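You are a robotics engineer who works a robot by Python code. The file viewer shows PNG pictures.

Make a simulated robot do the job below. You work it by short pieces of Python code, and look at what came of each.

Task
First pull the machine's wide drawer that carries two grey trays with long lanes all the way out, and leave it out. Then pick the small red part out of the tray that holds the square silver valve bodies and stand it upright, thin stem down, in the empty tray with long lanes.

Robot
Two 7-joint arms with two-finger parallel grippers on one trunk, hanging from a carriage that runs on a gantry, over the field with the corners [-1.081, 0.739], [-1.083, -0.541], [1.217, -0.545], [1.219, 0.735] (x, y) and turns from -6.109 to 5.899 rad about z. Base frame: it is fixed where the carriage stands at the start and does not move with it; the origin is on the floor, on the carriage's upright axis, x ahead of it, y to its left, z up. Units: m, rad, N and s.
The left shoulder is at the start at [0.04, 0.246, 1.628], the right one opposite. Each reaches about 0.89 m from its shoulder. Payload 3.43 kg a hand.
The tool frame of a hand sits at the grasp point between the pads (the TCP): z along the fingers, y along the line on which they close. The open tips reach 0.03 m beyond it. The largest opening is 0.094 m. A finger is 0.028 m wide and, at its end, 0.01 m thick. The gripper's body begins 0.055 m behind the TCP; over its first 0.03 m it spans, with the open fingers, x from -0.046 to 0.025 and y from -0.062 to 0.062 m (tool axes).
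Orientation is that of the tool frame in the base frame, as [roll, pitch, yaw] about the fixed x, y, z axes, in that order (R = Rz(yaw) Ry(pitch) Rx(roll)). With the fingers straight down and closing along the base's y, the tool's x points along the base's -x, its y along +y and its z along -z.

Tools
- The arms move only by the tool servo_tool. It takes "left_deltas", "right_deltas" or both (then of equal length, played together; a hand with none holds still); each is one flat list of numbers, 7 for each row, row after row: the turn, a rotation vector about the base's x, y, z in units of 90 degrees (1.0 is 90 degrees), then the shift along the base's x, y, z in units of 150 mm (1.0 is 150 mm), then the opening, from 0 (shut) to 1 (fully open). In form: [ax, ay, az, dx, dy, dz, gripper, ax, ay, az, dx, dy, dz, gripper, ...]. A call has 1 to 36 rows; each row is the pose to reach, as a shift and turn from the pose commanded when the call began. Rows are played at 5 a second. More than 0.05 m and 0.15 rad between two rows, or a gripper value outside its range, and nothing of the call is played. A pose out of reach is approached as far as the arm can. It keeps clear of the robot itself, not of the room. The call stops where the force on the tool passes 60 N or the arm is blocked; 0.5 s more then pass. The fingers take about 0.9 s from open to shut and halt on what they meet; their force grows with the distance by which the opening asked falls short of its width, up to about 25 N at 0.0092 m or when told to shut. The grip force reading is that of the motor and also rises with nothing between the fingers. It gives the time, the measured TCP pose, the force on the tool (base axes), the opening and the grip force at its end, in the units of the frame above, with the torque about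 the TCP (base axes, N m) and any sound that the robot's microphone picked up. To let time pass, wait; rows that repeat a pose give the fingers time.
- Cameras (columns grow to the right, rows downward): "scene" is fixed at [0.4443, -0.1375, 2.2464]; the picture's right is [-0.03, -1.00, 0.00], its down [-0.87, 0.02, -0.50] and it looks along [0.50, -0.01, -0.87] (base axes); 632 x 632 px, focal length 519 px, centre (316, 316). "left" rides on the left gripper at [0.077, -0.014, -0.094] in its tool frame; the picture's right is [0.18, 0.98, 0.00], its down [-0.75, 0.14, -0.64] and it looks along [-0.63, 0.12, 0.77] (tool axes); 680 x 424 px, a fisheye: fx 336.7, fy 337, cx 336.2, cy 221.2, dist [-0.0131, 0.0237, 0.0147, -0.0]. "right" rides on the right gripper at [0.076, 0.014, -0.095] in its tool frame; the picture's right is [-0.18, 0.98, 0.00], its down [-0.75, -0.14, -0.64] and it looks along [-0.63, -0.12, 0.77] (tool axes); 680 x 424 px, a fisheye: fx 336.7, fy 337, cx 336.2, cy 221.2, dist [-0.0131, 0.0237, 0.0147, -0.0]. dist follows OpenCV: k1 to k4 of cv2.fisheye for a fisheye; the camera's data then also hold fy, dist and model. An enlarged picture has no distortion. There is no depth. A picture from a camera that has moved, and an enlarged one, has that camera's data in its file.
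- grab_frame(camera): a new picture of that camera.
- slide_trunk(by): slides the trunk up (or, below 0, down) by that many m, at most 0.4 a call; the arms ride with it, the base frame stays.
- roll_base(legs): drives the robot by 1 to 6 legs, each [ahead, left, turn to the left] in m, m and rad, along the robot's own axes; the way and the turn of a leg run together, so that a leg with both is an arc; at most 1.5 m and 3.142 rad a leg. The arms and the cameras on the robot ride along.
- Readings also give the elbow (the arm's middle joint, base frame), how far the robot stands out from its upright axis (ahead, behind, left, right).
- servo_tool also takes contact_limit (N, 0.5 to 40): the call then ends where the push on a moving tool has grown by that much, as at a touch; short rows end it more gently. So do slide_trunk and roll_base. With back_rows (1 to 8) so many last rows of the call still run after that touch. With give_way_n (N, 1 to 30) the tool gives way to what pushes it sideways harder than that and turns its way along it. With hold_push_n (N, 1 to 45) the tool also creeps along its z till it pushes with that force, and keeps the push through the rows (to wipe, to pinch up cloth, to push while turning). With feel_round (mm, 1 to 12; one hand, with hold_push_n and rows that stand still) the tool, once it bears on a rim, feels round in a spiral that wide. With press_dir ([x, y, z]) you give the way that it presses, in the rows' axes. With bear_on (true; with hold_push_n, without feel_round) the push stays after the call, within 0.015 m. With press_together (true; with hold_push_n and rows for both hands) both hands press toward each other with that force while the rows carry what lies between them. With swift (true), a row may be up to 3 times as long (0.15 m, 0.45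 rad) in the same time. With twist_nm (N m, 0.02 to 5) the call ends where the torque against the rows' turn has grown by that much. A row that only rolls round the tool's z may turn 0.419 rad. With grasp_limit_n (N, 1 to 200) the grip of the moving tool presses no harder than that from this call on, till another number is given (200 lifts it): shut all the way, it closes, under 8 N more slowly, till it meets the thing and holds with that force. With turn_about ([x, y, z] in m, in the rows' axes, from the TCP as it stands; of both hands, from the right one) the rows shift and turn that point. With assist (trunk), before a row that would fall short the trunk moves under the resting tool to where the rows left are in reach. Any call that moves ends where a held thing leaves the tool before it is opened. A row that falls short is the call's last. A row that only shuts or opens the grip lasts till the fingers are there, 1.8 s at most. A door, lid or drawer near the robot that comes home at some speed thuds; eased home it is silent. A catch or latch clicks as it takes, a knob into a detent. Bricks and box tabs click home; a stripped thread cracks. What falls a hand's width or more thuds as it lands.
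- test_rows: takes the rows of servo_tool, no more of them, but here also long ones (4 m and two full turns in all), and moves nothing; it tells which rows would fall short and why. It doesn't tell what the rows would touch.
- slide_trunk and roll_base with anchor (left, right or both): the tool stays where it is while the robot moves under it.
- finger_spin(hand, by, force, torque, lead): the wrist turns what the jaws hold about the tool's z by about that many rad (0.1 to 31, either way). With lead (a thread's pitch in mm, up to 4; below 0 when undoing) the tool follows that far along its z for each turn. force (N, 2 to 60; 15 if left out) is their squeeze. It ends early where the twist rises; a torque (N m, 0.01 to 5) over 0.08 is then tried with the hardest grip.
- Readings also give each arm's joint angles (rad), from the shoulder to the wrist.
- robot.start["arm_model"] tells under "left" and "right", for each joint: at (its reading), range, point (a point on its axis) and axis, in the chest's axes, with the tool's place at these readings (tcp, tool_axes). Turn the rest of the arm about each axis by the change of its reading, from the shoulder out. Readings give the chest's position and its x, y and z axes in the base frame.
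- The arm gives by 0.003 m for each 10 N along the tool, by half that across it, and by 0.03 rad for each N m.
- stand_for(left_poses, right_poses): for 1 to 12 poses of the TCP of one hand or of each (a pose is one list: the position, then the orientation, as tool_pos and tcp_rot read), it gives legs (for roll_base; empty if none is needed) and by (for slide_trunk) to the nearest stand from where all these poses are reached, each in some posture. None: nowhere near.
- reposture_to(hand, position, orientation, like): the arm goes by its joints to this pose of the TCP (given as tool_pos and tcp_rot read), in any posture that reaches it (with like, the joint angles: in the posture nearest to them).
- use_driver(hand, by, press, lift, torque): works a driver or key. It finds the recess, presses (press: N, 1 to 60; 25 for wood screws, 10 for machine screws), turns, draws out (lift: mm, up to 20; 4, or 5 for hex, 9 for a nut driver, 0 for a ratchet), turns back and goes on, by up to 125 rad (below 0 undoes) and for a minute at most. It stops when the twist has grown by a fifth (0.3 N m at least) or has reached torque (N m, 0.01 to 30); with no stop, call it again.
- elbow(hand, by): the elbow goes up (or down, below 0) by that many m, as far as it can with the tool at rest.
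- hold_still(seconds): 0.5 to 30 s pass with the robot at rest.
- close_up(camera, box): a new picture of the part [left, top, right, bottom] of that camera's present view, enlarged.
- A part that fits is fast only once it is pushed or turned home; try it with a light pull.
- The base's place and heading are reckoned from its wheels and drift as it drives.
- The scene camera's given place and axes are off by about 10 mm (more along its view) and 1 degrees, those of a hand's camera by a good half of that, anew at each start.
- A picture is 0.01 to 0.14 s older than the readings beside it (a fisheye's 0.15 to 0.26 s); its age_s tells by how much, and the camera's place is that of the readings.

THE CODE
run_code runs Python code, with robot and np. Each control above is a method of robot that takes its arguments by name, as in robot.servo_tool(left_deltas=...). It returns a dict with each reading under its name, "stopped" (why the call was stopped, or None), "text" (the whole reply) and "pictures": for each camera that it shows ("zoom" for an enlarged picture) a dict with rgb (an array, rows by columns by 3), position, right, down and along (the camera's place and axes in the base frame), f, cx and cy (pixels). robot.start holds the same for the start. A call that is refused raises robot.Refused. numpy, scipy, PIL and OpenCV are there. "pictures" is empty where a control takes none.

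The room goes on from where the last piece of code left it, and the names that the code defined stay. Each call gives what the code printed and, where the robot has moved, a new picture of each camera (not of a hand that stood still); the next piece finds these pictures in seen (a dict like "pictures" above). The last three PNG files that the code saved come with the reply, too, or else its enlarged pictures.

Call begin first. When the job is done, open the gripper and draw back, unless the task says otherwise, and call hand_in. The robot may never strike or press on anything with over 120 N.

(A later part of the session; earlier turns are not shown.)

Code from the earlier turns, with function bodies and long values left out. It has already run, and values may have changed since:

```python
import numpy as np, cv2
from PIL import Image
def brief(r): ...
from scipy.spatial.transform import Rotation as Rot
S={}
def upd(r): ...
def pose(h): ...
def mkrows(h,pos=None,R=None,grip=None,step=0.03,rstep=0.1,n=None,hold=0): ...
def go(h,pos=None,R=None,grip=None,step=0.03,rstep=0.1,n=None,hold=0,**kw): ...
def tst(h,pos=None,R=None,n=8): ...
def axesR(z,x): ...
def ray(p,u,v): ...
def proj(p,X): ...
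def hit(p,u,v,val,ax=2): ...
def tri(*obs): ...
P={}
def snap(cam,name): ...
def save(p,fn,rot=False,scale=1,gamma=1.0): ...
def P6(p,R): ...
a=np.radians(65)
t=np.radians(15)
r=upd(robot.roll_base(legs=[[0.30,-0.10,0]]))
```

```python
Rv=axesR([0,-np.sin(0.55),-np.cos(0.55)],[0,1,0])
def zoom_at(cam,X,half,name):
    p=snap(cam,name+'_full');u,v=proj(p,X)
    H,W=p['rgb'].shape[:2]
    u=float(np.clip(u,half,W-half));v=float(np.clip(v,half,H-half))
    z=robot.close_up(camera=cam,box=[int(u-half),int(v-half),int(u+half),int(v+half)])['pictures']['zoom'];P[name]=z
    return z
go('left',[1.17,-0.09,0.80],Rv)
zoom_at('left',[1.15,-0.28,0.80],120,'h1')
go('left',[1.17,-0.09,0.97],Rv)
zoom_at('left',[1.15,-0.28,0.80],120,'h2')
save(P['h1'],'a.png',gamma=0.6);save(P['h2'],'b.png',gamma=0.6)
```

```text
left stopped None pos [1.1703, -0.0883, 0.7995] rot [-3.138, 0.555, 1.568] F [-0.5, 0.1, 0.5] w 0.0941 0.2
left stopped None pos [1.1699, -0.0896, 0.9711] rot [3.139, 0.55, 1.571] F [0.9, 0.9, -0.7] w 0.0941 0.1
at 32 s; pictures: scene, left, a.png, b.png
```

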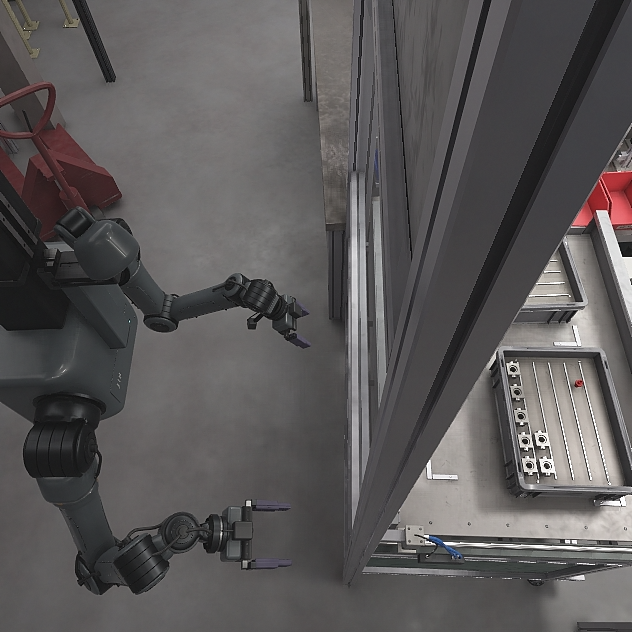

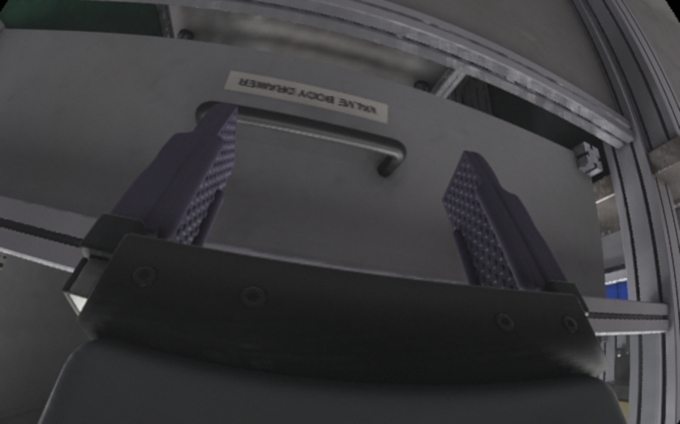

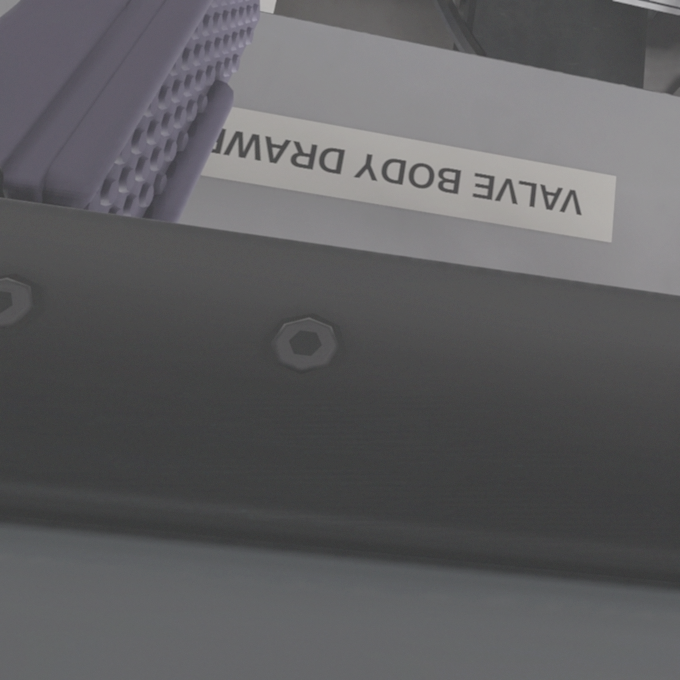

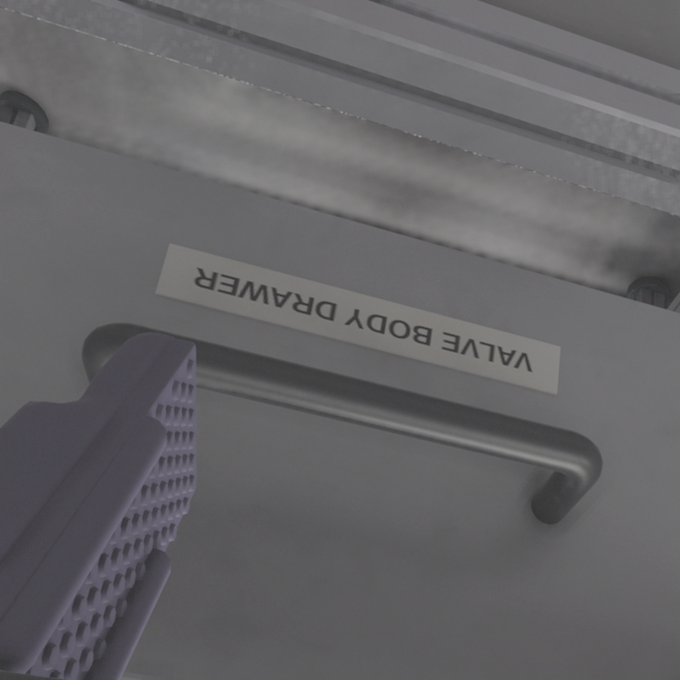

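```python
print('lab2',tri((P['h1'],615,176),(P['h2'],560,346)), tri((P['h1'],615,176),(P['h2'],560,346),(P['l3'],825/2,232/2)), tri((P['zl1'],565,273),(P['zl2'],603,262)))
print('lab4',tri((P['h1'],612,242),(P['h2'],557,394)), tri((P['l3'],822/2,280/2),(P['h2'],557,394)))
print('lab1',tri((P['l3'],474/2,159/2),(P['h2'],170,243)),tri((P['zl1'],178,160),(P['zl2'],163,174)))
# bar line: intersect planes
def plane(p,a,b):
    o,d1=ray(p,*a);_,d2=ray(p,*b);n=np.cross(d1,d2);n/=np.linalg.norm(n);return n,n@o
pl=[plane(P['h2'],(220,369),(520,442)),plane(P['l3'],(480/2,313/2),(800/2,376/2)),plane(P['zl2'],(150,384),(560,455)),plane(P['zl1'],(200,302),(500,385))]
for idx in ([0,1],[0,2],[2,3],[0,1,2,3]):
  for x in (1.08,1.22):
    A=np.array([pl[i][0][1:] for i in idx]);b=np.array([pl[i][1]-pl[i][0][0]*x for i in idx])
    print(idx,x,np.linalg.lstsq(A,b,rcond=None)[0])
print(hit(P['h2'],82,355,-0.255,1),hit(P['h2'],603,462,-0.255,1), hit(P['h2'],350,378,-0.255,1),hit(P['h2'],340,422,-0.255,1))
```

```text
lab2 (array([ 1.2491, -0.31  ,  0.7261]), [0.002, 0.002]) (array([ 1.249 , -0.3111,  0.7252]), [0.0017, 0.0025, 0.0011]) (array([ 1.2514, -0.3146,  0.7229]), [0.002, 0.002])
lab4 (array([ 1.2492, -0.3102,  0.757 ]), [0.0017, 0.0017]) (array([ 1.2513, -0.3157,  0.753 ]), [0.0012, 0.0012])
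lab1 (array([ 1.0454, -0.2909,  0.7246]), [0.0006, 0.0006]) (array([ 1.0482, -0.2998,  0.7195]), [0.002, 0.002])
[0, 1] 1.08 [-0.2455  0.8219]
[0, 1] 1.22 [-0.2568  0.8252]
[0, 2] 1.08 [-0.2515  0.8178]
[0, 2] 1.22 [-0.2648  0.8198]
[2, 3] 1.08 [-0.2483  0.818 ]
[2, 3] 1.22 [-0.2591  0.8203]
[0, 1, 2, 3] 1.08 [-0.2486  0.8192]
[0, 1, 2, 3] 1.22 [-0.2602  0.8218]
[ 1.0365 -0.255   0.821 ] [ 1.2573 -0.255   0.8293] [ 1.1439 -0.255   0.8094] [ 1.1426 -0.255   0.8317]
at 32 s; pictures: none, as the robot has not moved
```

```python
sc=snap('scene','s0')
z=robot.close_up(camera='scene',box=[392,392,632,632])['pictures']['zoom'];P['s0z']=z
z2=robot.close_up(camera='scene',box=[559,364,599,404])['pictures']['zoom'];P['s0red']=z2
for zz in (0.75,0.8,0.85):
    a=hit(sc,430,524,zz);b=hit(sc,626,530,zz);print(a,b,np.degrees(np.arctan2(a[0]-b[0],a[1]-b[1])))
    print(' red',hit(sc,578,385,zz))
print(tri((sc,579,383),(P['left1'],263,127),(P['right1'],416,133)))
```

```text
[ 0.6434 -0.451   0.75  ] [ 0.6144 -0.9758  0.75  ] 3.166588455242737
 red [ 1.0322 -0.9623  0.75  ]
[ 0.6368 -0.4405  0.8   ] [ 0.6087 -0.9478  0.8   ] 3.1665884552427244
 red [ 1.0125 -0.9348  0.8   ]
[ 0.6301 -0.4301  0.85  ] [ 0.603  -0.9198  0.85  ] 3.166588455242738
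 red [ 0.9929 -0.9072  0.85  ]
(array([ 0.9908, -0.8929,  0.8828]), [0.0048, 0.0101, 0.0126])
at 32 s; pictures: 039_zoom.png, 040_zoom.png
```

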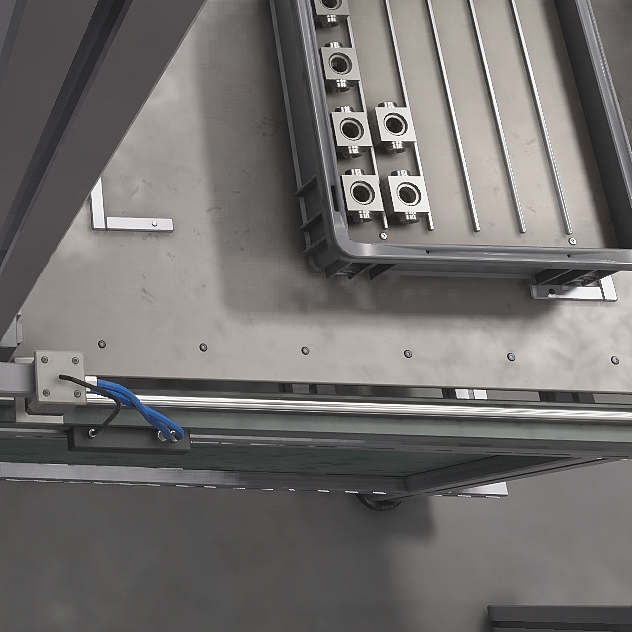

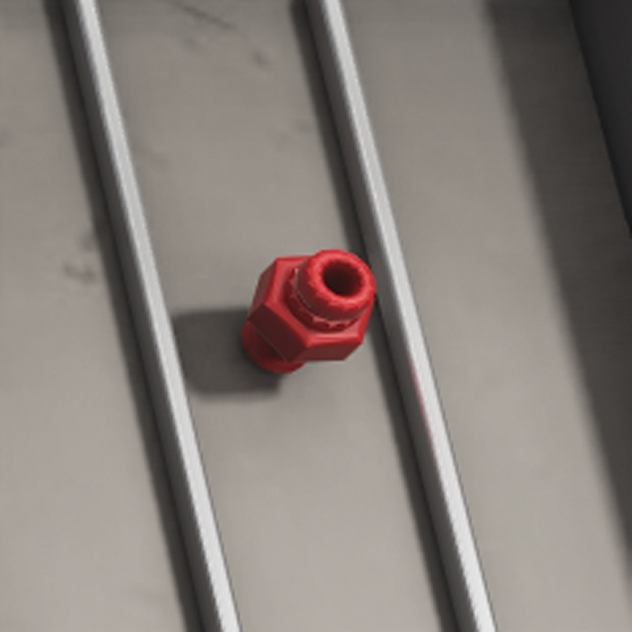

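```python
yaw=np.radians(4.2)
U=np.array([np.sin(yaw),np.cos(yaw),0]);V=np.array([np.cos(yaw),-np.sin(yaw),0])
t=np.radians(15)
zg=-U*np.cos(t)+np.array([0,0,-np.sin(t)])
Rg=axesR(zg,V)
H=np.array([1.147,-0.252,0.822])
tst('left',H-0.085*zg,Rg,n=16)
go('left',H-0.085*zg,Rg,grip=0.65,step=0.02,rstep=0.08)
print(S['left_joint angles'],S['left_elbow'])
p=snap('left','g0')
im=np.ascontiguousarray(p['rgb']).copy()
im=cv2.resize((255*(im/255.)**0.6).astype(np.uint8),None,fx=2,fy=2,interpolation=cv2.INTER_CUBIC)
for s in np.linspace(-0.1,0.1,11):
    u,v=proj(p,H+s*V);cv2.circle(im,(int(2*u),int(2*v)),3,(255,0,0),-1)
Image.fromarray(im).save('a.png')
```

```text
every row is in reach
left stopped None pos [1.1529, -0.1694, 0.843] rot [1.831, -0.003, -0.066] F [0.5, -1.3, 0.4] w 0.061 0.0
[1.176, 0.414, -2.545, 1.47, 1.096, -1.042, -0.093] [1.3546, 0.0672, 1.1543]
at 37 s; pictures: scene, left, a.png
```

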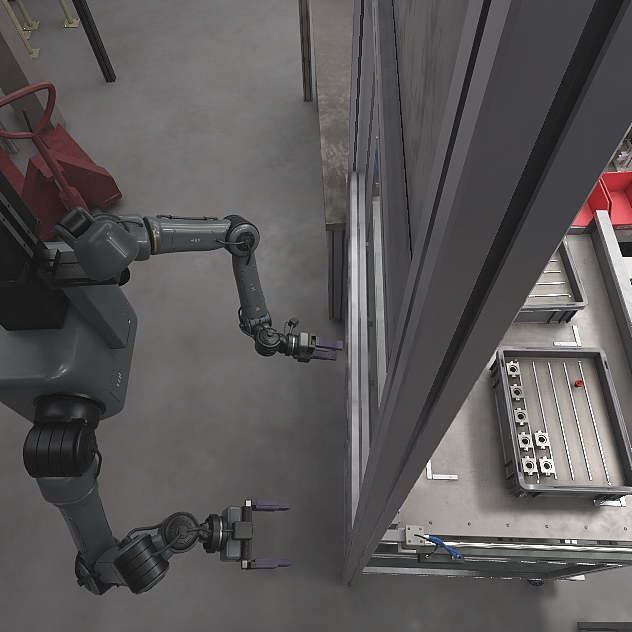

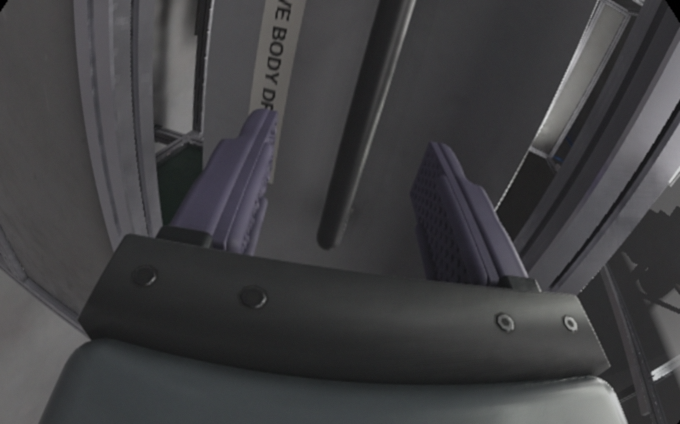

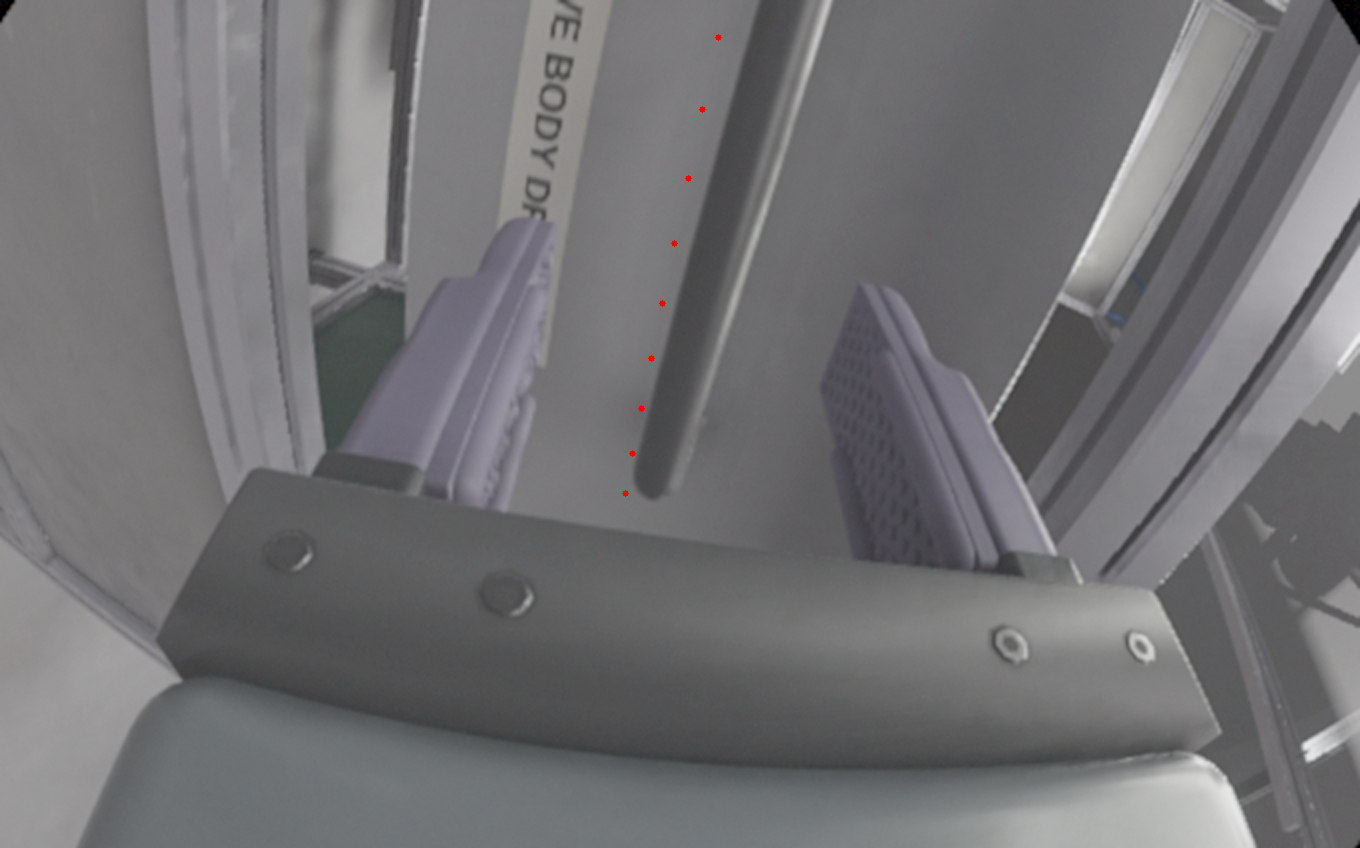

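```python
p=P['g0'];p0,R0=pose('left')
for sy in (-1,1):
    for x in (0.014,0.007,0,-0.014):
        print(sy,x,proj(p,p0+R0.apply([x,sy*0.0305,0.03])))
print('cam in tool',R0.inv().apply(p['position']-p0),[R0.inv().apply(p[k]) for k in('right','down','along')])
pl2=plane(p,(792/2,5/2),(668/2,450/2))
for idx in ([0],[1],[0,1]):
  for x in (1.08,1.22):
    L=[pl[i] for i in idx]+[pl2]
    A=np.array([q[0][1:] for q in L]);b=np.array([q[1]-q[0][0]*x for q in L])
    print(idx,x,np.linalg.lstsq(A,b,rcond=None)[0])
z=robot.close_up(camera='left',box=[240,50,480,290])['pictures']['zoom'];P['g0z']=z
save(z,'a.png',gamma=0.6)
```

```text
-1 0.014 [267.8978 131.6203]
-1 0.007 [266.5743 146.6272]
-1 0 [265.4056 160.955 ]
-1 -0.014 [263.4807 187.5687]
1 0.014 [412.6603 155.6548]
1 0.007 [407.8722 169.3786]
1 0 [403.2298 182.504 ]
1 -0.014 [394.4174 206.9517]
cam in tool [ 0.0747 -0.0139 -0.0934] [array([ 0.1828,  0.9831, -0.0017]), array([-0.752 ,  0.1387, -0.6445]), array([-0.6334,  0.119 ,  0.7646])]
[0] 1.08 [-0.2248  0.8359]
[0] 1.22 [-0.2348  0.8401]
[1] 1.08 [-0.1613  0.8413]
[1] 1.22 [-0.1673  0.8459]
[0, 1] 1.08 [-0.2284  0.8315]
[0, 1] 1.22 [-0.2387  0.8354]
at 37 s; pictures: a.png
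```

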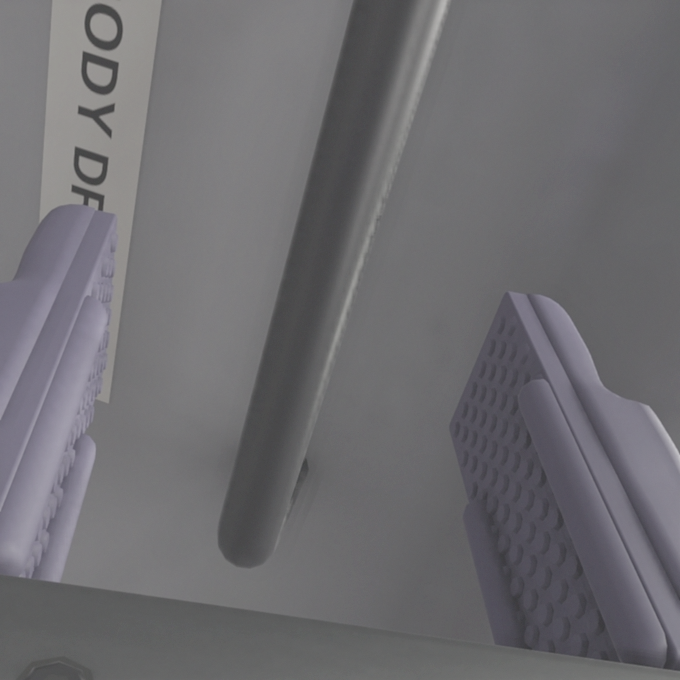

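```python
from scipy.optimize import least_squares
def corr(p,c):
    # c: translation (cam axes), rotvec (cam axes)
    q=dict(p);M=np.c_[p['right'],p['down'],p['along']]
    q['position']=np.array(p['position'])+M@c[:3]
    M2=M@Rot.from_rotvec(c[3:6]).as_matrix()
    q['right'],q['down'],q['along']=M2.T
    return q
pg,Rg0=pose('left')
obs={'lab2':[('h1',615,176),('h2',560,346),('l3',412.5,116),('zl2',603,262),('zl1',565,273)],
     'lab4':[('h1',612,242),('h2',557,394),('l3',411,140),('zl2',594,326),('zl1',556,330)],
     'lab1':[('h2',170,243),('l3',237,79.5),('zl2',163,174),('zl1',178,160)],
     'lab3':[('h2',156,293),('zl2',152,241),('zl1',168,220),('g0z',109,402)]}
bars=[('h2',(220,369),(520,442)),('l3',(240,156.5),(400,188)),('zl2',(150,384),(560,455)),('zl1',(200,302),(500,385)),('g0z',(400,5),(253,520))]
fing=[((0.014,1),(510,292)),((-0.014,1),(450,428)),((0.014,-1),(116,214))]
def res(x):
    c=x[:6];out=[]
    for i,k in enumerate(obs):
        X=x[6+3*i:9+3*i]
        for n,u,v in obs[k]:
            q=corr(P[n],c);o,d=ray(q,u,v);e=np.cross(d,X-o);out+=list(e/(0.003 if n[:2]=='zl' else 0.001))
    A=np.array([1.08,x[18],x[20]]);B=np.array([1.22,x[19],x[20]])
    for n,a,b in bars:
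        nn,dd=plane(corr(P[n],c),a,b);s=(0.003 if n[:2]=='zl' else 0.001);out+=[(nn@A-dd)/s,(nn@B-dd)/s]
    for (fx,sy),uv in fing:
        X=pg+Rg0.apply([fx*x[23],sy*(0.0305+x[21]),0.03+x[22]]);o,d=ray(corr(P['g0z'],c),*uv);out+=list(np.cross(d,X-o)/0.0005)
    out+=list(c[:3]/0.006)+list(c[3:]/0.012)+[x[21]/0.002,x[22]/0.002,(x[23]-1)/0.1]
    return np.array(out)
x0=np.r_[np.zeros(6),1.25,-.31,.726,1.25,-.31,.757,1.045,-.29,.726,1.045,-.29,.757,-.25,-.26,.82,0,0,1]
s=least_squares(res,x0);print(s.cost);print(s.x[:6]);print(s.x[6:18].reshape(4,3));print(s.x[18:]);print(np.round(res(s.x),1))
```

```text
12.186214509736025
[-0.0052  0.0062  0.0034 -0.0001 -0.0014 -0.0152]
[[ 1.243  -0.3164  0.7303]
 [ 1.2436 -0.3165  0.7611]
 [ 1.0385 -0.2983  0.7319]
 [ 1.0389 -0.2981  0.7621]]
[-0.2492 -0.2631  0.8305  0.0016  0.0006  1.0098]
[ 0.3  0.   0.1 -0.1  0.9 -1.1 -0.4 -0.6  0.9  0.1 -0.   0.3  0.5 -0.3
  0.5  0.4  0.2 -0.1  0.1  0.6 -0.8 -0.7 -0.5  0.7  0.  -0.   0.3  0.4
 -0.4  0.7 -0.1  0.4 -0.4  0.1 -0.4  0.7 -0.3  0.2 -0.6  0.7  0.1 -0.3
  0.4  0.  -0.2 -0.3  0.1 -0.4  0.7 -0.1 -0.1 -0.4  0.1  0.5 -0.4  0.2
  0.4 -0.2  0.9  0.9  0.1  0.5 -1.3  2.1  0.4 -0.2  0.2 -0.4  0.3 -0.1
 -0.2  0.2 -0.3 -0.9  1.   0.6 -0.  -0.1 -1.3  0.8  0.3  0.1]
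at 37 s; pictures: none, as the robot has not moved
```

```python
CAL={'left':s.x[:6].copy(),'right':np.zeros(6)}
yaw=np.radians(4.8)
U=np.array([np.sin(yaw),np.cos(yaw),0]);V=np.array([np.cos(yaw),-np.sin(yaw),0])
zg=-U*np.cos(t)+np.array([0,0,-np.sin(t)])
Rg=axesR(zg,V)
H=np.array([1.141,-0.255,0.8305])
r=upd(robot.elbow(hand='left',by=-0.15));print(r['left_joint angles'],r['left_elbow'],r['stopped'])
go('left',H-0.05*zg,Rg,step=0.015)
print(S['left_joint angles'],S['left_elbow'])
tst('left',H,Rg)
tst('left',H+0.45*U,Rg,n=15)
```

```text
[0.243, 0.517, -1.044, 1.541, 0.719, -0.377, -0.97] [1.3815, 0.2587, 1.0038] None
left stopped None pos [1.1461, -0.2064, 0.8432] rot [1.828, -0.002, -0.081] F [0.0, 0.1, 0.0] w 0.061 0.1
[0.312, 0.463, -1.026, 1.429, 0.639, -0.354, -0.929] [1.3611, 0.2397, 1.0062]
every row is in reach
every row is in reach
at 41 s; pictures: scene, left
```

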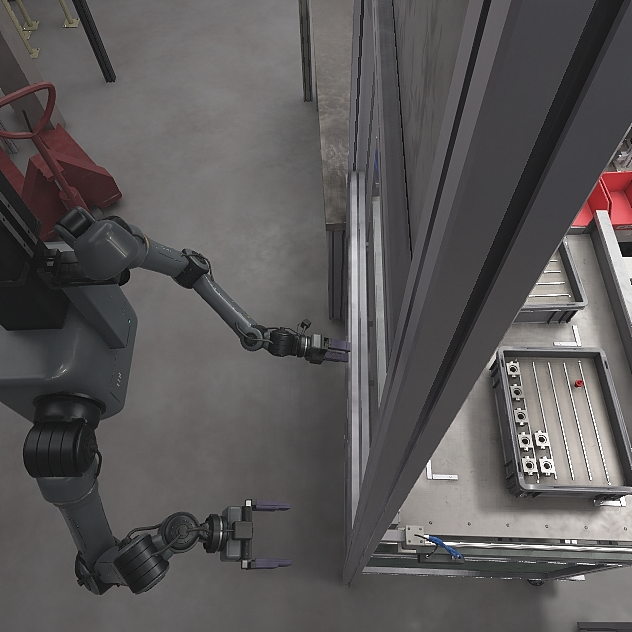

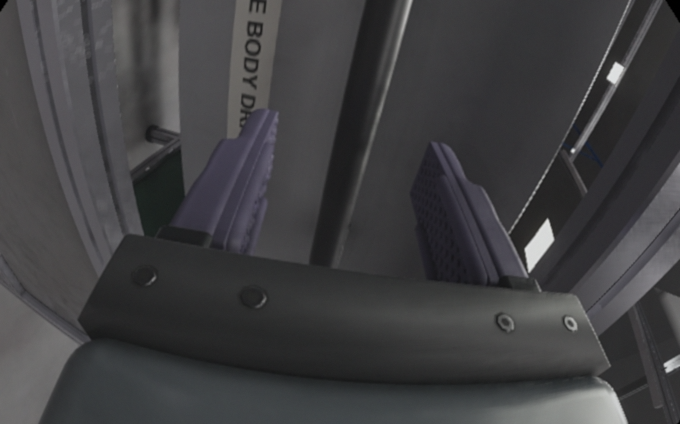

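```python
go('left',H,Rg,step=0.008,contact_limit=6)
p=corr(snap('left','g1'),CAL['left'])
im=np.ascontiguousarray(p['rgb']).copy()
im=cv2.resize((255*(im/255.)**0.6).astype(np.uint8),None,fx=2,fy=2,interpolation=cv2.INTER_CUBIC)
for s_ in np.linspace(-0.1,0.1,11):
    u,v=proj(p,H+s_*V);cv2.circle(im,(int(2*u),int(2*v)),3,(255,0,0),-1)
Image.fromarray(im).save('a.png')
```

```text
left stopped None pos [1.1395, -0.2556, 0.8315] rot [1.837, 0.0, -0.092] F [-0.3, 0.3, 0.3] w 0.061 0.0
at 43 s; pictures: scene, left, a.png
```

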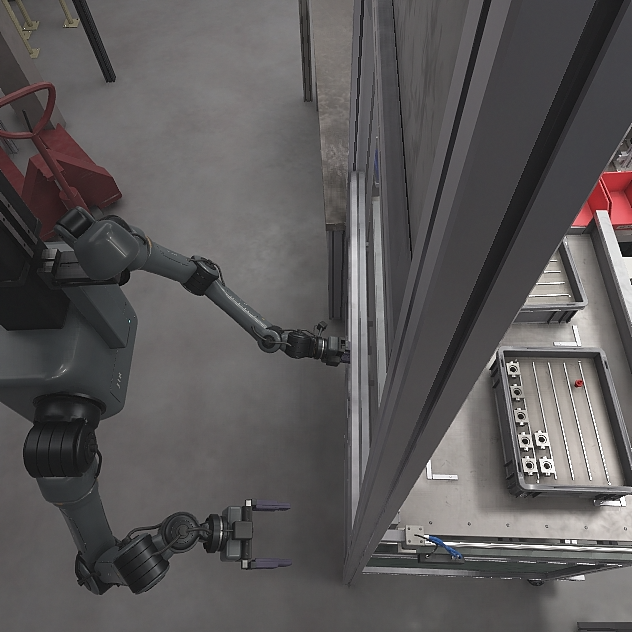

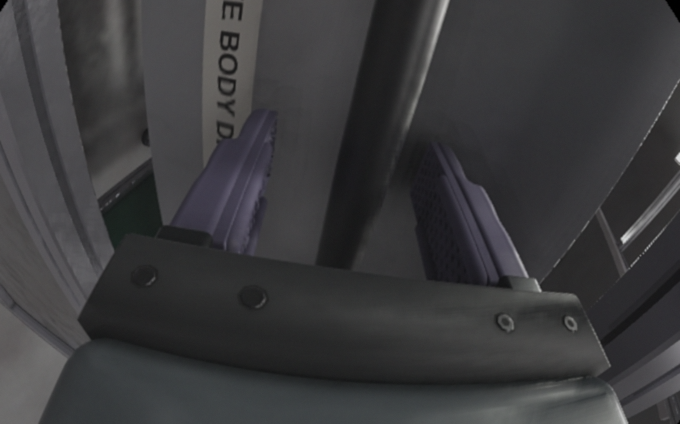

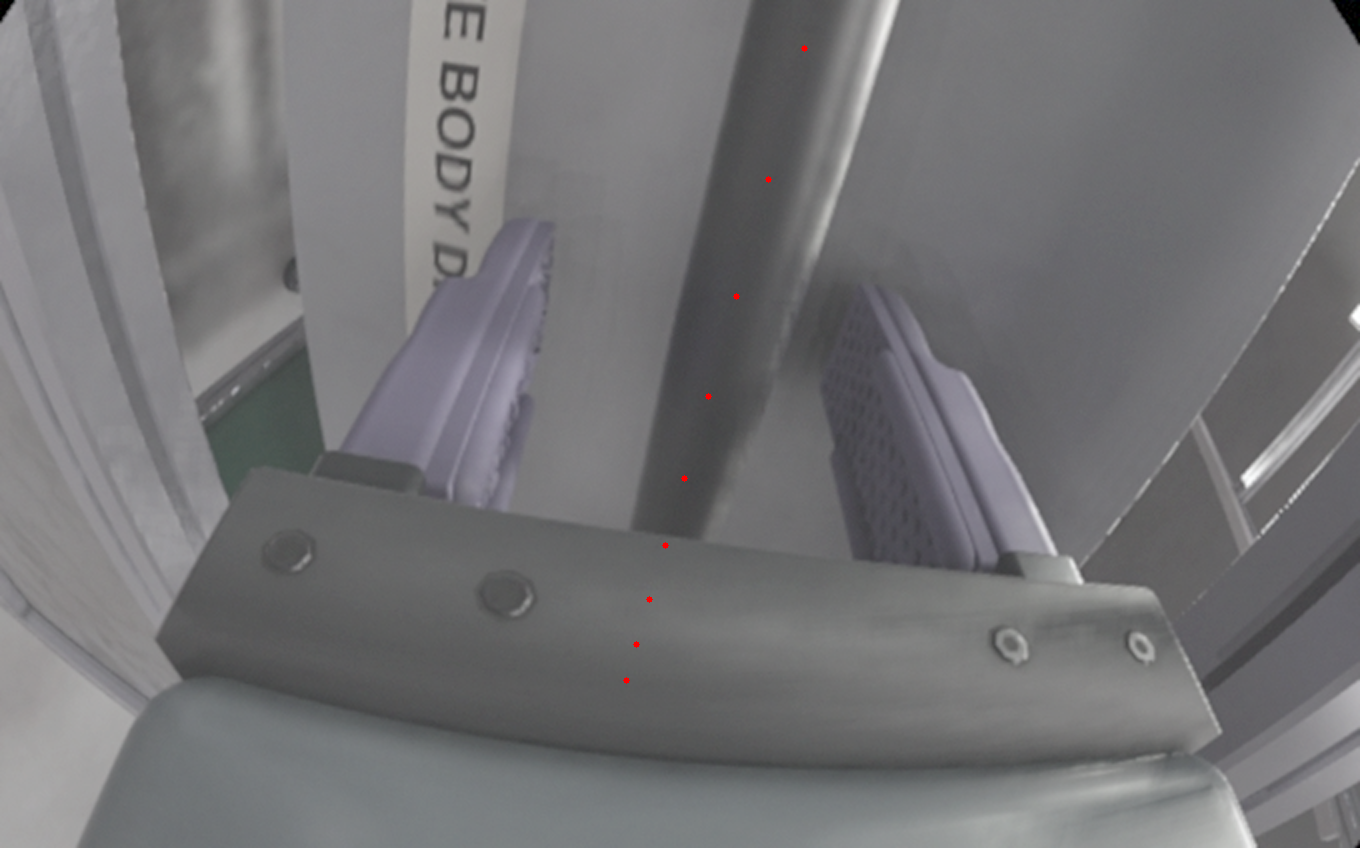

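```python
go('left',grip=0.0,hold=4)
def smooth_rows(dp,n,g,ramp=4):
    w=np.ones(n)
    for i in range(ramp):
        f=(i+0.5)/ramp
        w[i]=min(w[i],f);w[-1-i]=min(w[-1-i],f)
    s=np.cumsum(w)/w.sum()
    rows=[]
    for k in s: rows+=[0,0,0]+list(np.array(dp)*k/0.15)+[g]
    return [float(x) for x in rows]
r=upd(robot.servo_tool(left_deltas=smooth_rows(0.04*U,16,0.0),contact_limit=30))
print(r['text'])
```

```text
left stopped None pos [1.1396, -0.256, 0.8332] rot [1.834, 0.002, -0.092] F [0.8, 0.3, 3.6] w 0.0222 25.2
time_s: 48.6
left_tool_pos: [1.1434, -0.2204, 0.8371]
left_tcp_rot: [1.823, 0.0, -0.087]
left_contact_force: [-0.9, -3.9, 11.0]
left_ft_torque: [-0.05, -0.01, -0.01]
left_grip_width: 0.0175
left_finger_force: 24.6
left_joint angles: [0.33, 0.433, -1.012, 1.365, 0.613, -0.318, -0.913]
left_elbow: [1.3536, 0.2316, 1.0023]
right_tool_pos: [0.5997, -0.0332, 1.1392]
right_tcp_rot: [3.133, 1.138, 1.569]
right_contact_force: [-0.3, -1.0, -0.6]
right_ft_torque: [0.03, 0.0, 0.0]
right_grip_width: 0.094
right_finger_force: 0.0
right_joint angles: [-0.084, 0.463, 0.754, 2.508, -1.447, -0.695, 1.485]
right_elbow: [0.5744, 0.3597, 1.0047]
left joints allow a turn about the tool's z of: [3.142, -3.316]
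trunk travel left (down, up): [-0.454, 0.327]
robot x, y, heading: [0.9922, 0.3935, -1.577]
stands out: [0.647, 0.094, 0.449, 0.5]
chest position: [0.9917, 0.3915, 1.3003]
chest axes: [[-0.0067, -1.0, 0.0015], [1.0, -0.0067, 0.0], [0.0, 0.0015, 1.0]]
at 49 s; pictures: scene, left
```

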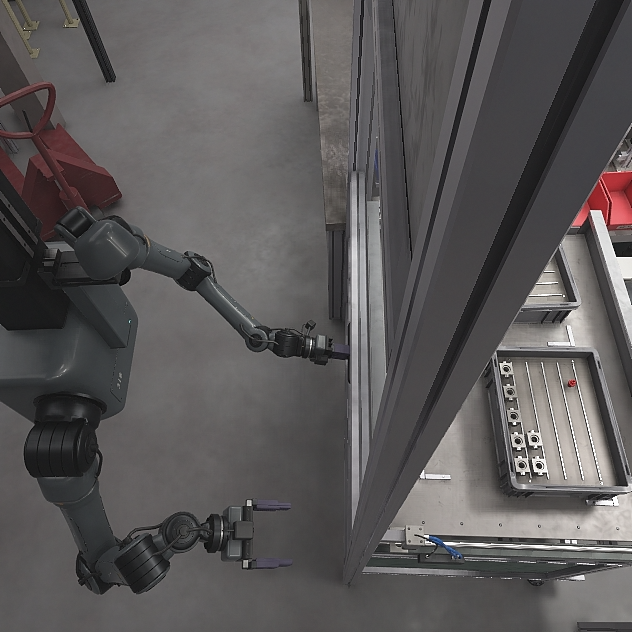

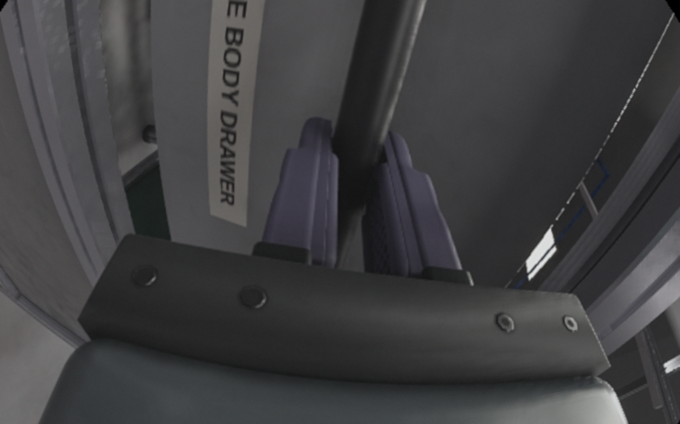

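```python
z=robot.close_up(camera='left',box=[190,90,430,290])['pictures']['zoom'];P['g2z']=z
save(z,'a.png',gamma=0.6)
q=corr(z,CAL['left'])
for d in (0,0.01,0.02,0.03):
    print(d,proj(q,np.array([1.0385,-0.2983,0.7319])+d*U),proj(q,np.array([1.0389,-0.2981,0.7621])+d*U))
def redc(p,thr=50):
    im=p['rgb'].astype(int);m=(im[...,0]-np.maximum(im[...,1],im[...,2])>thr)
    return m
s1=snap('scene','s1')
for n in ('s0','s1'):
    m=redc(P[n]);m[:340]=0;m[:,:400]=0;vv,uu=np.nonzero(m);print(n,uu.mean(),vv.mean(),hit(P[n],uu.mean(),vv.mean(),0.87))
z2=robot.close_up(camera='scene',box=[552,364,592,404])['pictures']['zoom'];save(z2,'b.png')
```

```text
0 [114.9119 379.6954] [208.6801 410.6216]
0.01 [ 96.5555 398.2584] [193.0707 430.3651]
0.02 [ 77.0195 418.0143] [176.4466 451.392 ]
0.03 [ 56.1864 439.082 ] [158.7056 473.8315]
s0 578.921052631579 382.55263157894734 [ 0.9924 -0.9009  0.87  ]
s1 571.8461538461538 382.3076923076923 [ 0.9937 -0.8809  0.87  ]
at 49 s; pictures: a.png, b.png
```

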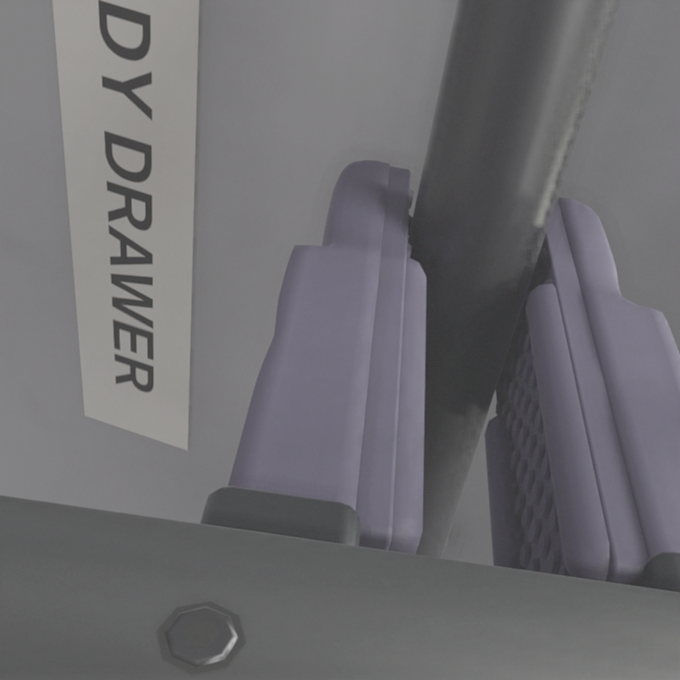

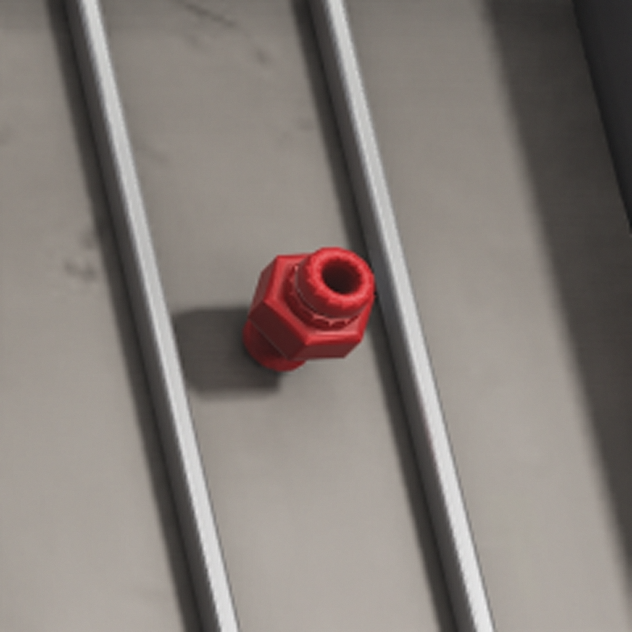

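```python
H1=H+0.019*U+np.array([0,0,0.002])
go('left',grip=0.5,hold=3)
go('left',H1-0.07*zg,Rg,step=0.015)
t2=np.radians(55)
zg2=-U*np.cos(t2)+np.array([0,0,-np.sin(t2)])
Rg2=axesR(zg2,V)
go('left',H1-0.065*zg2,Rg2,grip=0.44,step=0.015,rstep=0.08)
print(S['left_joint angles'],S['left_elbow'])
tst('left',H1,Rg2)
tst('left',H1+0.35*U,Rg2,n=15)
def overlay(name,cam,pts,fn='a.png',sc=2,gam=0.6):
    p=corr(P[name],CAL[cam]) if cam in CAL else P[name]
    im=np.ascontiguousarray(p['rgb']).copy()
    im=cv2.resize((255*(im/255.)**gam).astype(np.uint8),None,fx=sc,fy=sc,interpolation=cv2.INTER_CUBIC)
    for X in pts:
        u,v=proj(p,X);cv2.circle(im,(int(sc*u),int(sc*v)),2,(0,255,0),-1)
    Image.fromarray(im).save(fn)
snap('left','g3');overlay('g3','left',[H1+k*V for k in np.linspace(-.1,.1,11)])
```

```text
left stopped None pos [1.1433, -0.2201, 0.837] rot [1.819, 0.001, -0.088] F [-0.4, -0.3, -0.5] w 0.0467 0.0
left stopped None pos [1.1476, -0.1634, 0.8452] rot [1.85, 0.004, -0.088] F [-0.9, 0.2, 0.3] w 0.0467 0.1
left stopped None pos [1.1454, -0.1987, 0.8855] rot [2.525, -0.002, -0.085] F [-0.4, -0.4, -0.2] w 0.0415 0.1
[0.326, 0.305, -0.422, 1.637, -0.506, -1.182, -0.665] [1.3275, 0.2196, 0.9988]
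every row is in reach
every row is in reach
at 54 s; pictures: scene, left, a.png
```

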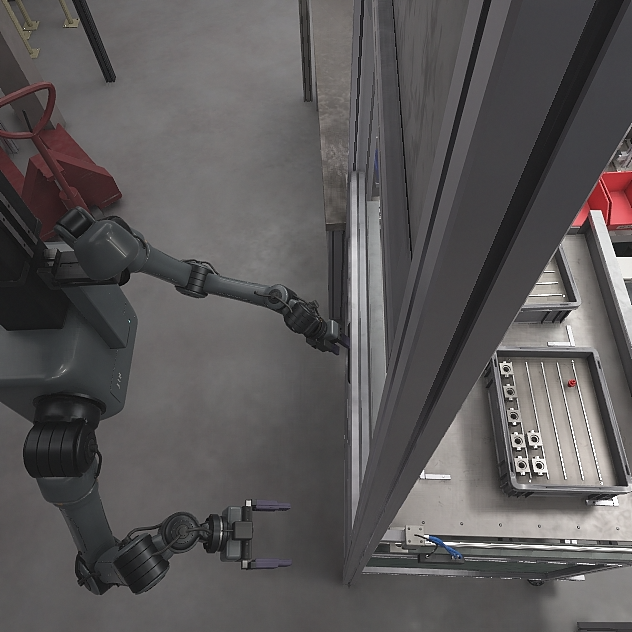

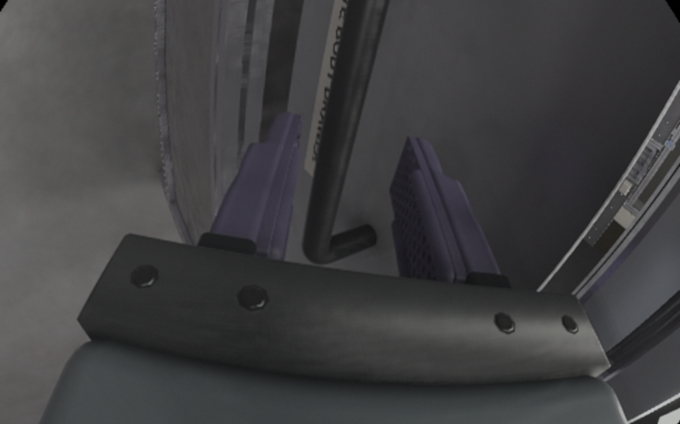

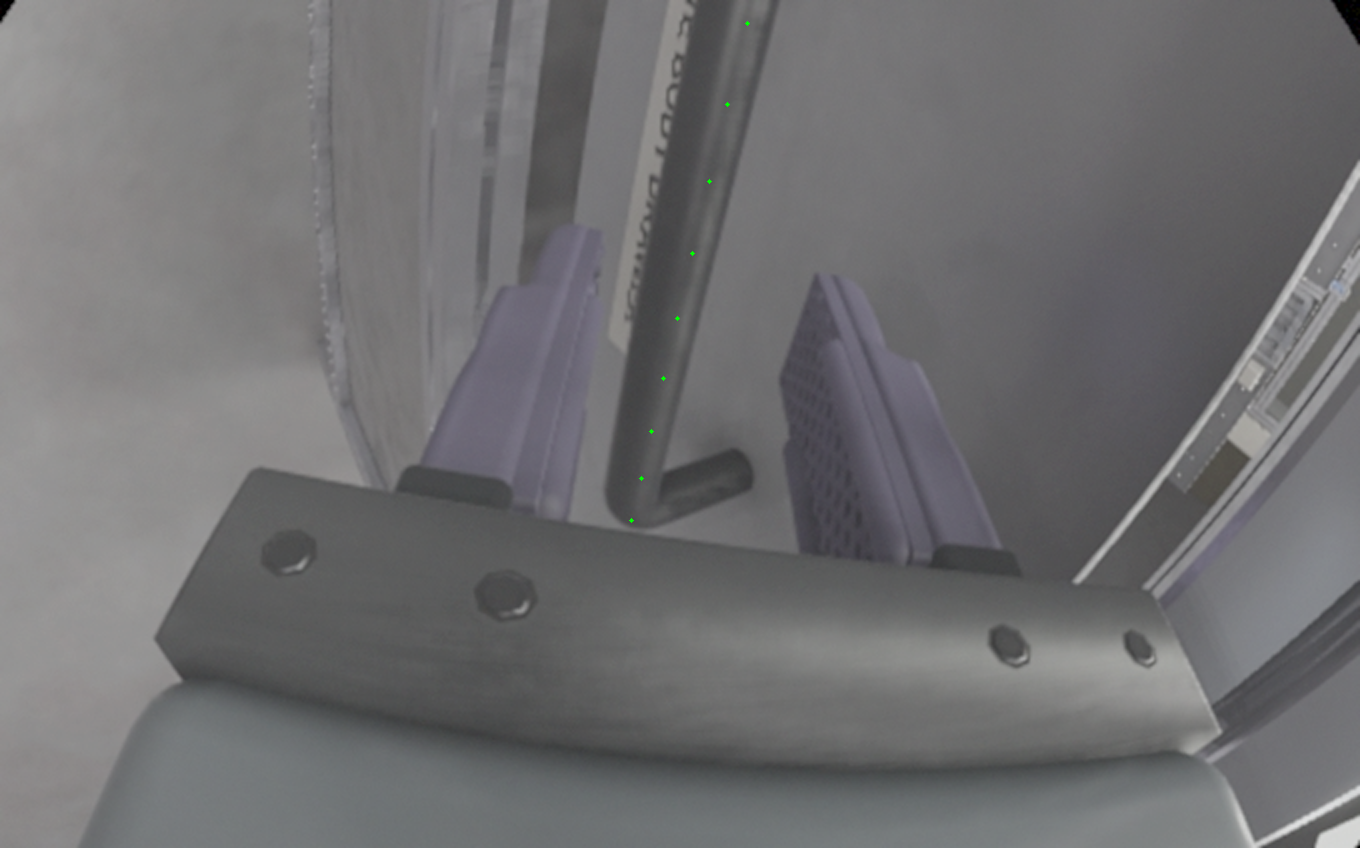

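```python
H2=H1+Rg2.apply([0,-0.0025,0.003])
r=go('left',H2,Rg2,step=0.008,contact_limit=6)
if r['stopped'] is None:
    go('left',grip=0.0,hold=4)
    r=upd(robot.servo_tool(left_deltas=smooth_rows(0.05*U,18,0.0),contact_limit=35))
    print(r['text'])
def scene_red():
    p=snap('scene','tmp');m=redc(p);m[:330]=0;m[:,:130]=0;vv,uu=np.nonzero(m)
    if len(uu): print('red px',len(uu),uu.mean(),vv.mean(),hit(p,uu.mean(),vv.mean(),0.87))
    else: print('no red')
scene_red()
```

```text
left stopped None pos [1.1433, -0.236, 0.8293] rot [2.535, -0.004, -0.084] F [-0.1, -0.1, -0.8] w 0.0415 0.0
left stopped None pos [1.1432, -0.2366, 0.8285] rot [2.533, -0.002, -0.084] F [-0.5, -1.0, 1.3] w 0.0224 25.0
time_s: 62.9
left_tool_pos: [1.1465, -0.1914, 0.8299]
left_tcp_rot: [2.531, 0.0, -0.082]
left_contact_force: [-2.3, -8.6, -0.1]
left_ft_torque: [-0.03, 0.08, 0.01]
left_grip_width: 0.0224
left_finger_force: 25.1
left_joint angles: [0.316, 0.368, -0.562, 1.55, -0.353, -1.051, -0.672]
left_elbow: [1.344, 0.2264, 1.0016]
right_tool_pos: [0.5999, -0.0326, 1.1391]
right_tcp_rot: [3.136, 1.138, 1.57]
right_contact_force: [-0.4, -0.1, -0.6]
right_ft_torque: [-0.01, 0.01, 0.03]
right_grip_width: 0.094
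right_finger_force: 0.0
right_joint angles: [-0.084, 0.464, 0.754, 2.508, -1.447, -0.695, 1.487]
right_elbow: [0.5738, 0.3572, 1.0061]
left joints allow a turn about the tool's z of: [4.014, -2.094]
trunk travel left (down, up): [-0.453, 0.328]
robot x, y, heading: [0.9922, 0.3935, -1.577]
stands out: [0.619, 0.094, 0.432, 0.501]
chest position: [0.9907, 0.3916, 1.2998]
chest axes: [[-0.0068, -1.0, 0.0014], [1.0, -0.0068, -0.0004], [0.0004, 0.0014, 1.0]]
red px 43 555.0 382.13953488372096 [ 0.9954 -0.8331  0.87  ]
at 63 s; pictures: scene, left
```

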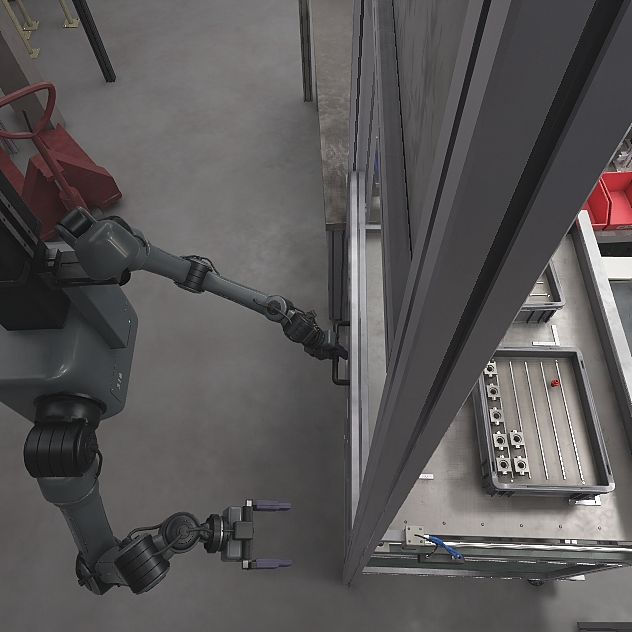

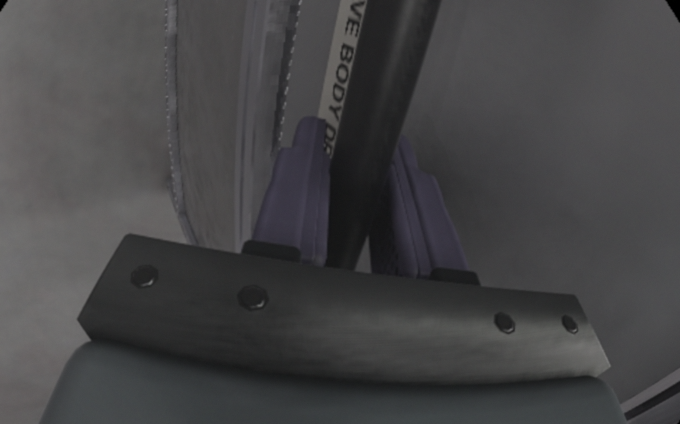

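```python
def Uy(deg): 
    a=np.radians(deg);return np.array([np.sin(a),np.cos(a),0])
r=upd(robot.servo_tool(left_deltas=smooth_rows(0.15*Uy(4.0),34,0.0),contact_limit=25))
brief(r);print(r['left_ft_torque'],r['left_joint angles'],r['left_elbow'])
scene_red()
```

```text
stopped None
time_s 69.9
left_tool_pos [1.1588, -0.0399, 0.8296]
left_tcp_rot [2.528, -0.002, -0.083]
left_contact_force [-1.7, -8.0, 0.9]
left_grip_width 0.0224
left_finger_force 24.7
right_tool_pos [0.6002, -0.0325, 1.1389]
right_tcp_rot [3.136, 1.138, 1.57]
right_contact_force [-1.1, 0.5, -0.1]
right_grip_width 0.094
right_finger_force 0.1
robot x, y, heading [0.9922, 0.3935, -1.577]
chest position [0.991, 0.3917, 1.2998]
stands out [0.469, 0.094, 0.517, 0.5]
[0.03, -0.03, 0.1] [0.026, 0.654, -0.719, 2.007, -0.101, -1.124, -0.609] [1.4251, 0.3171, 1.0168]
red px 36 500.5 381.0 [ 1.003  -0.6786  0.87  ]
at 70 s; pictures: scene, left
```

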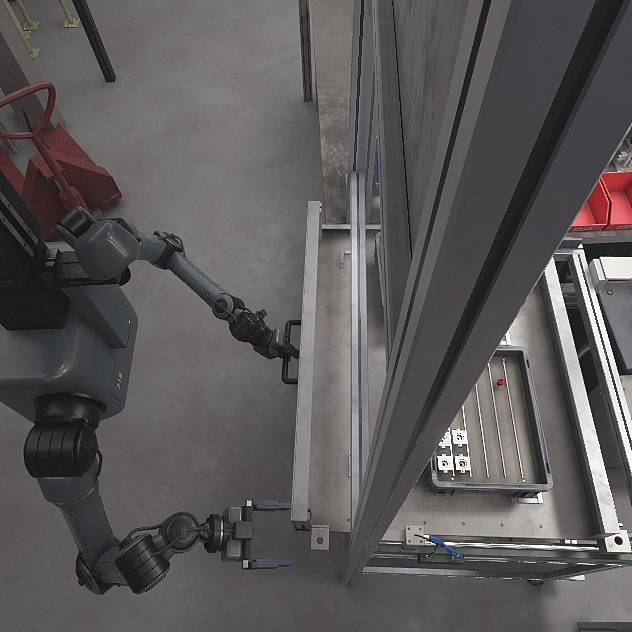

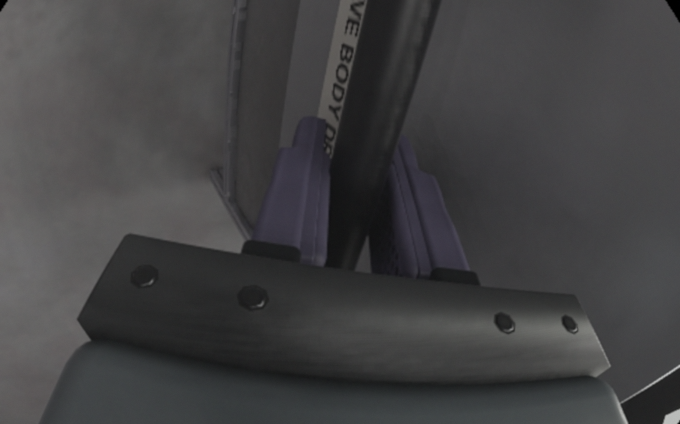

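```python
sc=snap('scene','s2')
# drawer front top: assume its outer face is ~0.052 behind the bar
bar=np.array(S['left_tool_pos'])
for uv in [(300,355),(292,520),(308,203)]:
    print(uv,[hit(sc,*uv,z_) for z_ in (0.9,0.95,1.0)])
print('bar in scene',proj(sc,bar))
go('left',np.array(S['left_tool_pos'])-0.001*U,None,grip=0.44,hold=3)
print(S['left_tool_pos'])
r=upd(robot.roll_base(legs=[[-0.18,0.02,0]],anchor='left'));brief(r)
```

```text
(300, 355) [array([ 1.0858, -0.1086,  0.9   ]), array([ 1.0619, -0.1096,  0.95  ]), array([ 1.0381, -0.1107,  1.    ])]
(292, 520) [array([ 0.6415, -0.0841,  0.9   ]), array([ 0.6342, -0.0861,  0.95  ]), array([ 0.6269, -0.088 ,  1.    ])]
(308, 203) [array([ 1.6582, -0.1423,  0.9   ]), array([ 1.6131, -0.1421,  0.95  ]), array([ 1.568 , -0.1419,  1.    ])]
bar in scene [277.8309 343.8256]
left stopped None pos [1.1563, -0.0388, 0.8265] rot [2.536, -0.001, -0.083] F [-0.2, 0.4, -0.2] w 0.0415 0.0
[1.1563, -0.0388, 0.8265]
stopped None
time_s 75.1
left_tool_pos [1.1574, -0.0385, 0.829]
left_tcp_rot [2.536, 0.001, -0.083]
left_contact_force [-0.3, -0.1, 0.4]
left_grip_width 0.0415
left_finger_force 0.1
right_tool_pos [0.62, 0.1485, 1.1381]
right_tcp_rot [3.136, 1.136, 1.571]
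right_contact_force [-0.1, 0.0, -0.2]
right_grip_width 0.094
right_finger_force 0.0
robot x, y, heading [1.0101, 0.5702, -1.574]
chest position [1.0113, 0.5721, 1.2991]
stands out [0.654, 0.094, 0.417, 0.5]
at 75 s; pictures: scene, right, left
```

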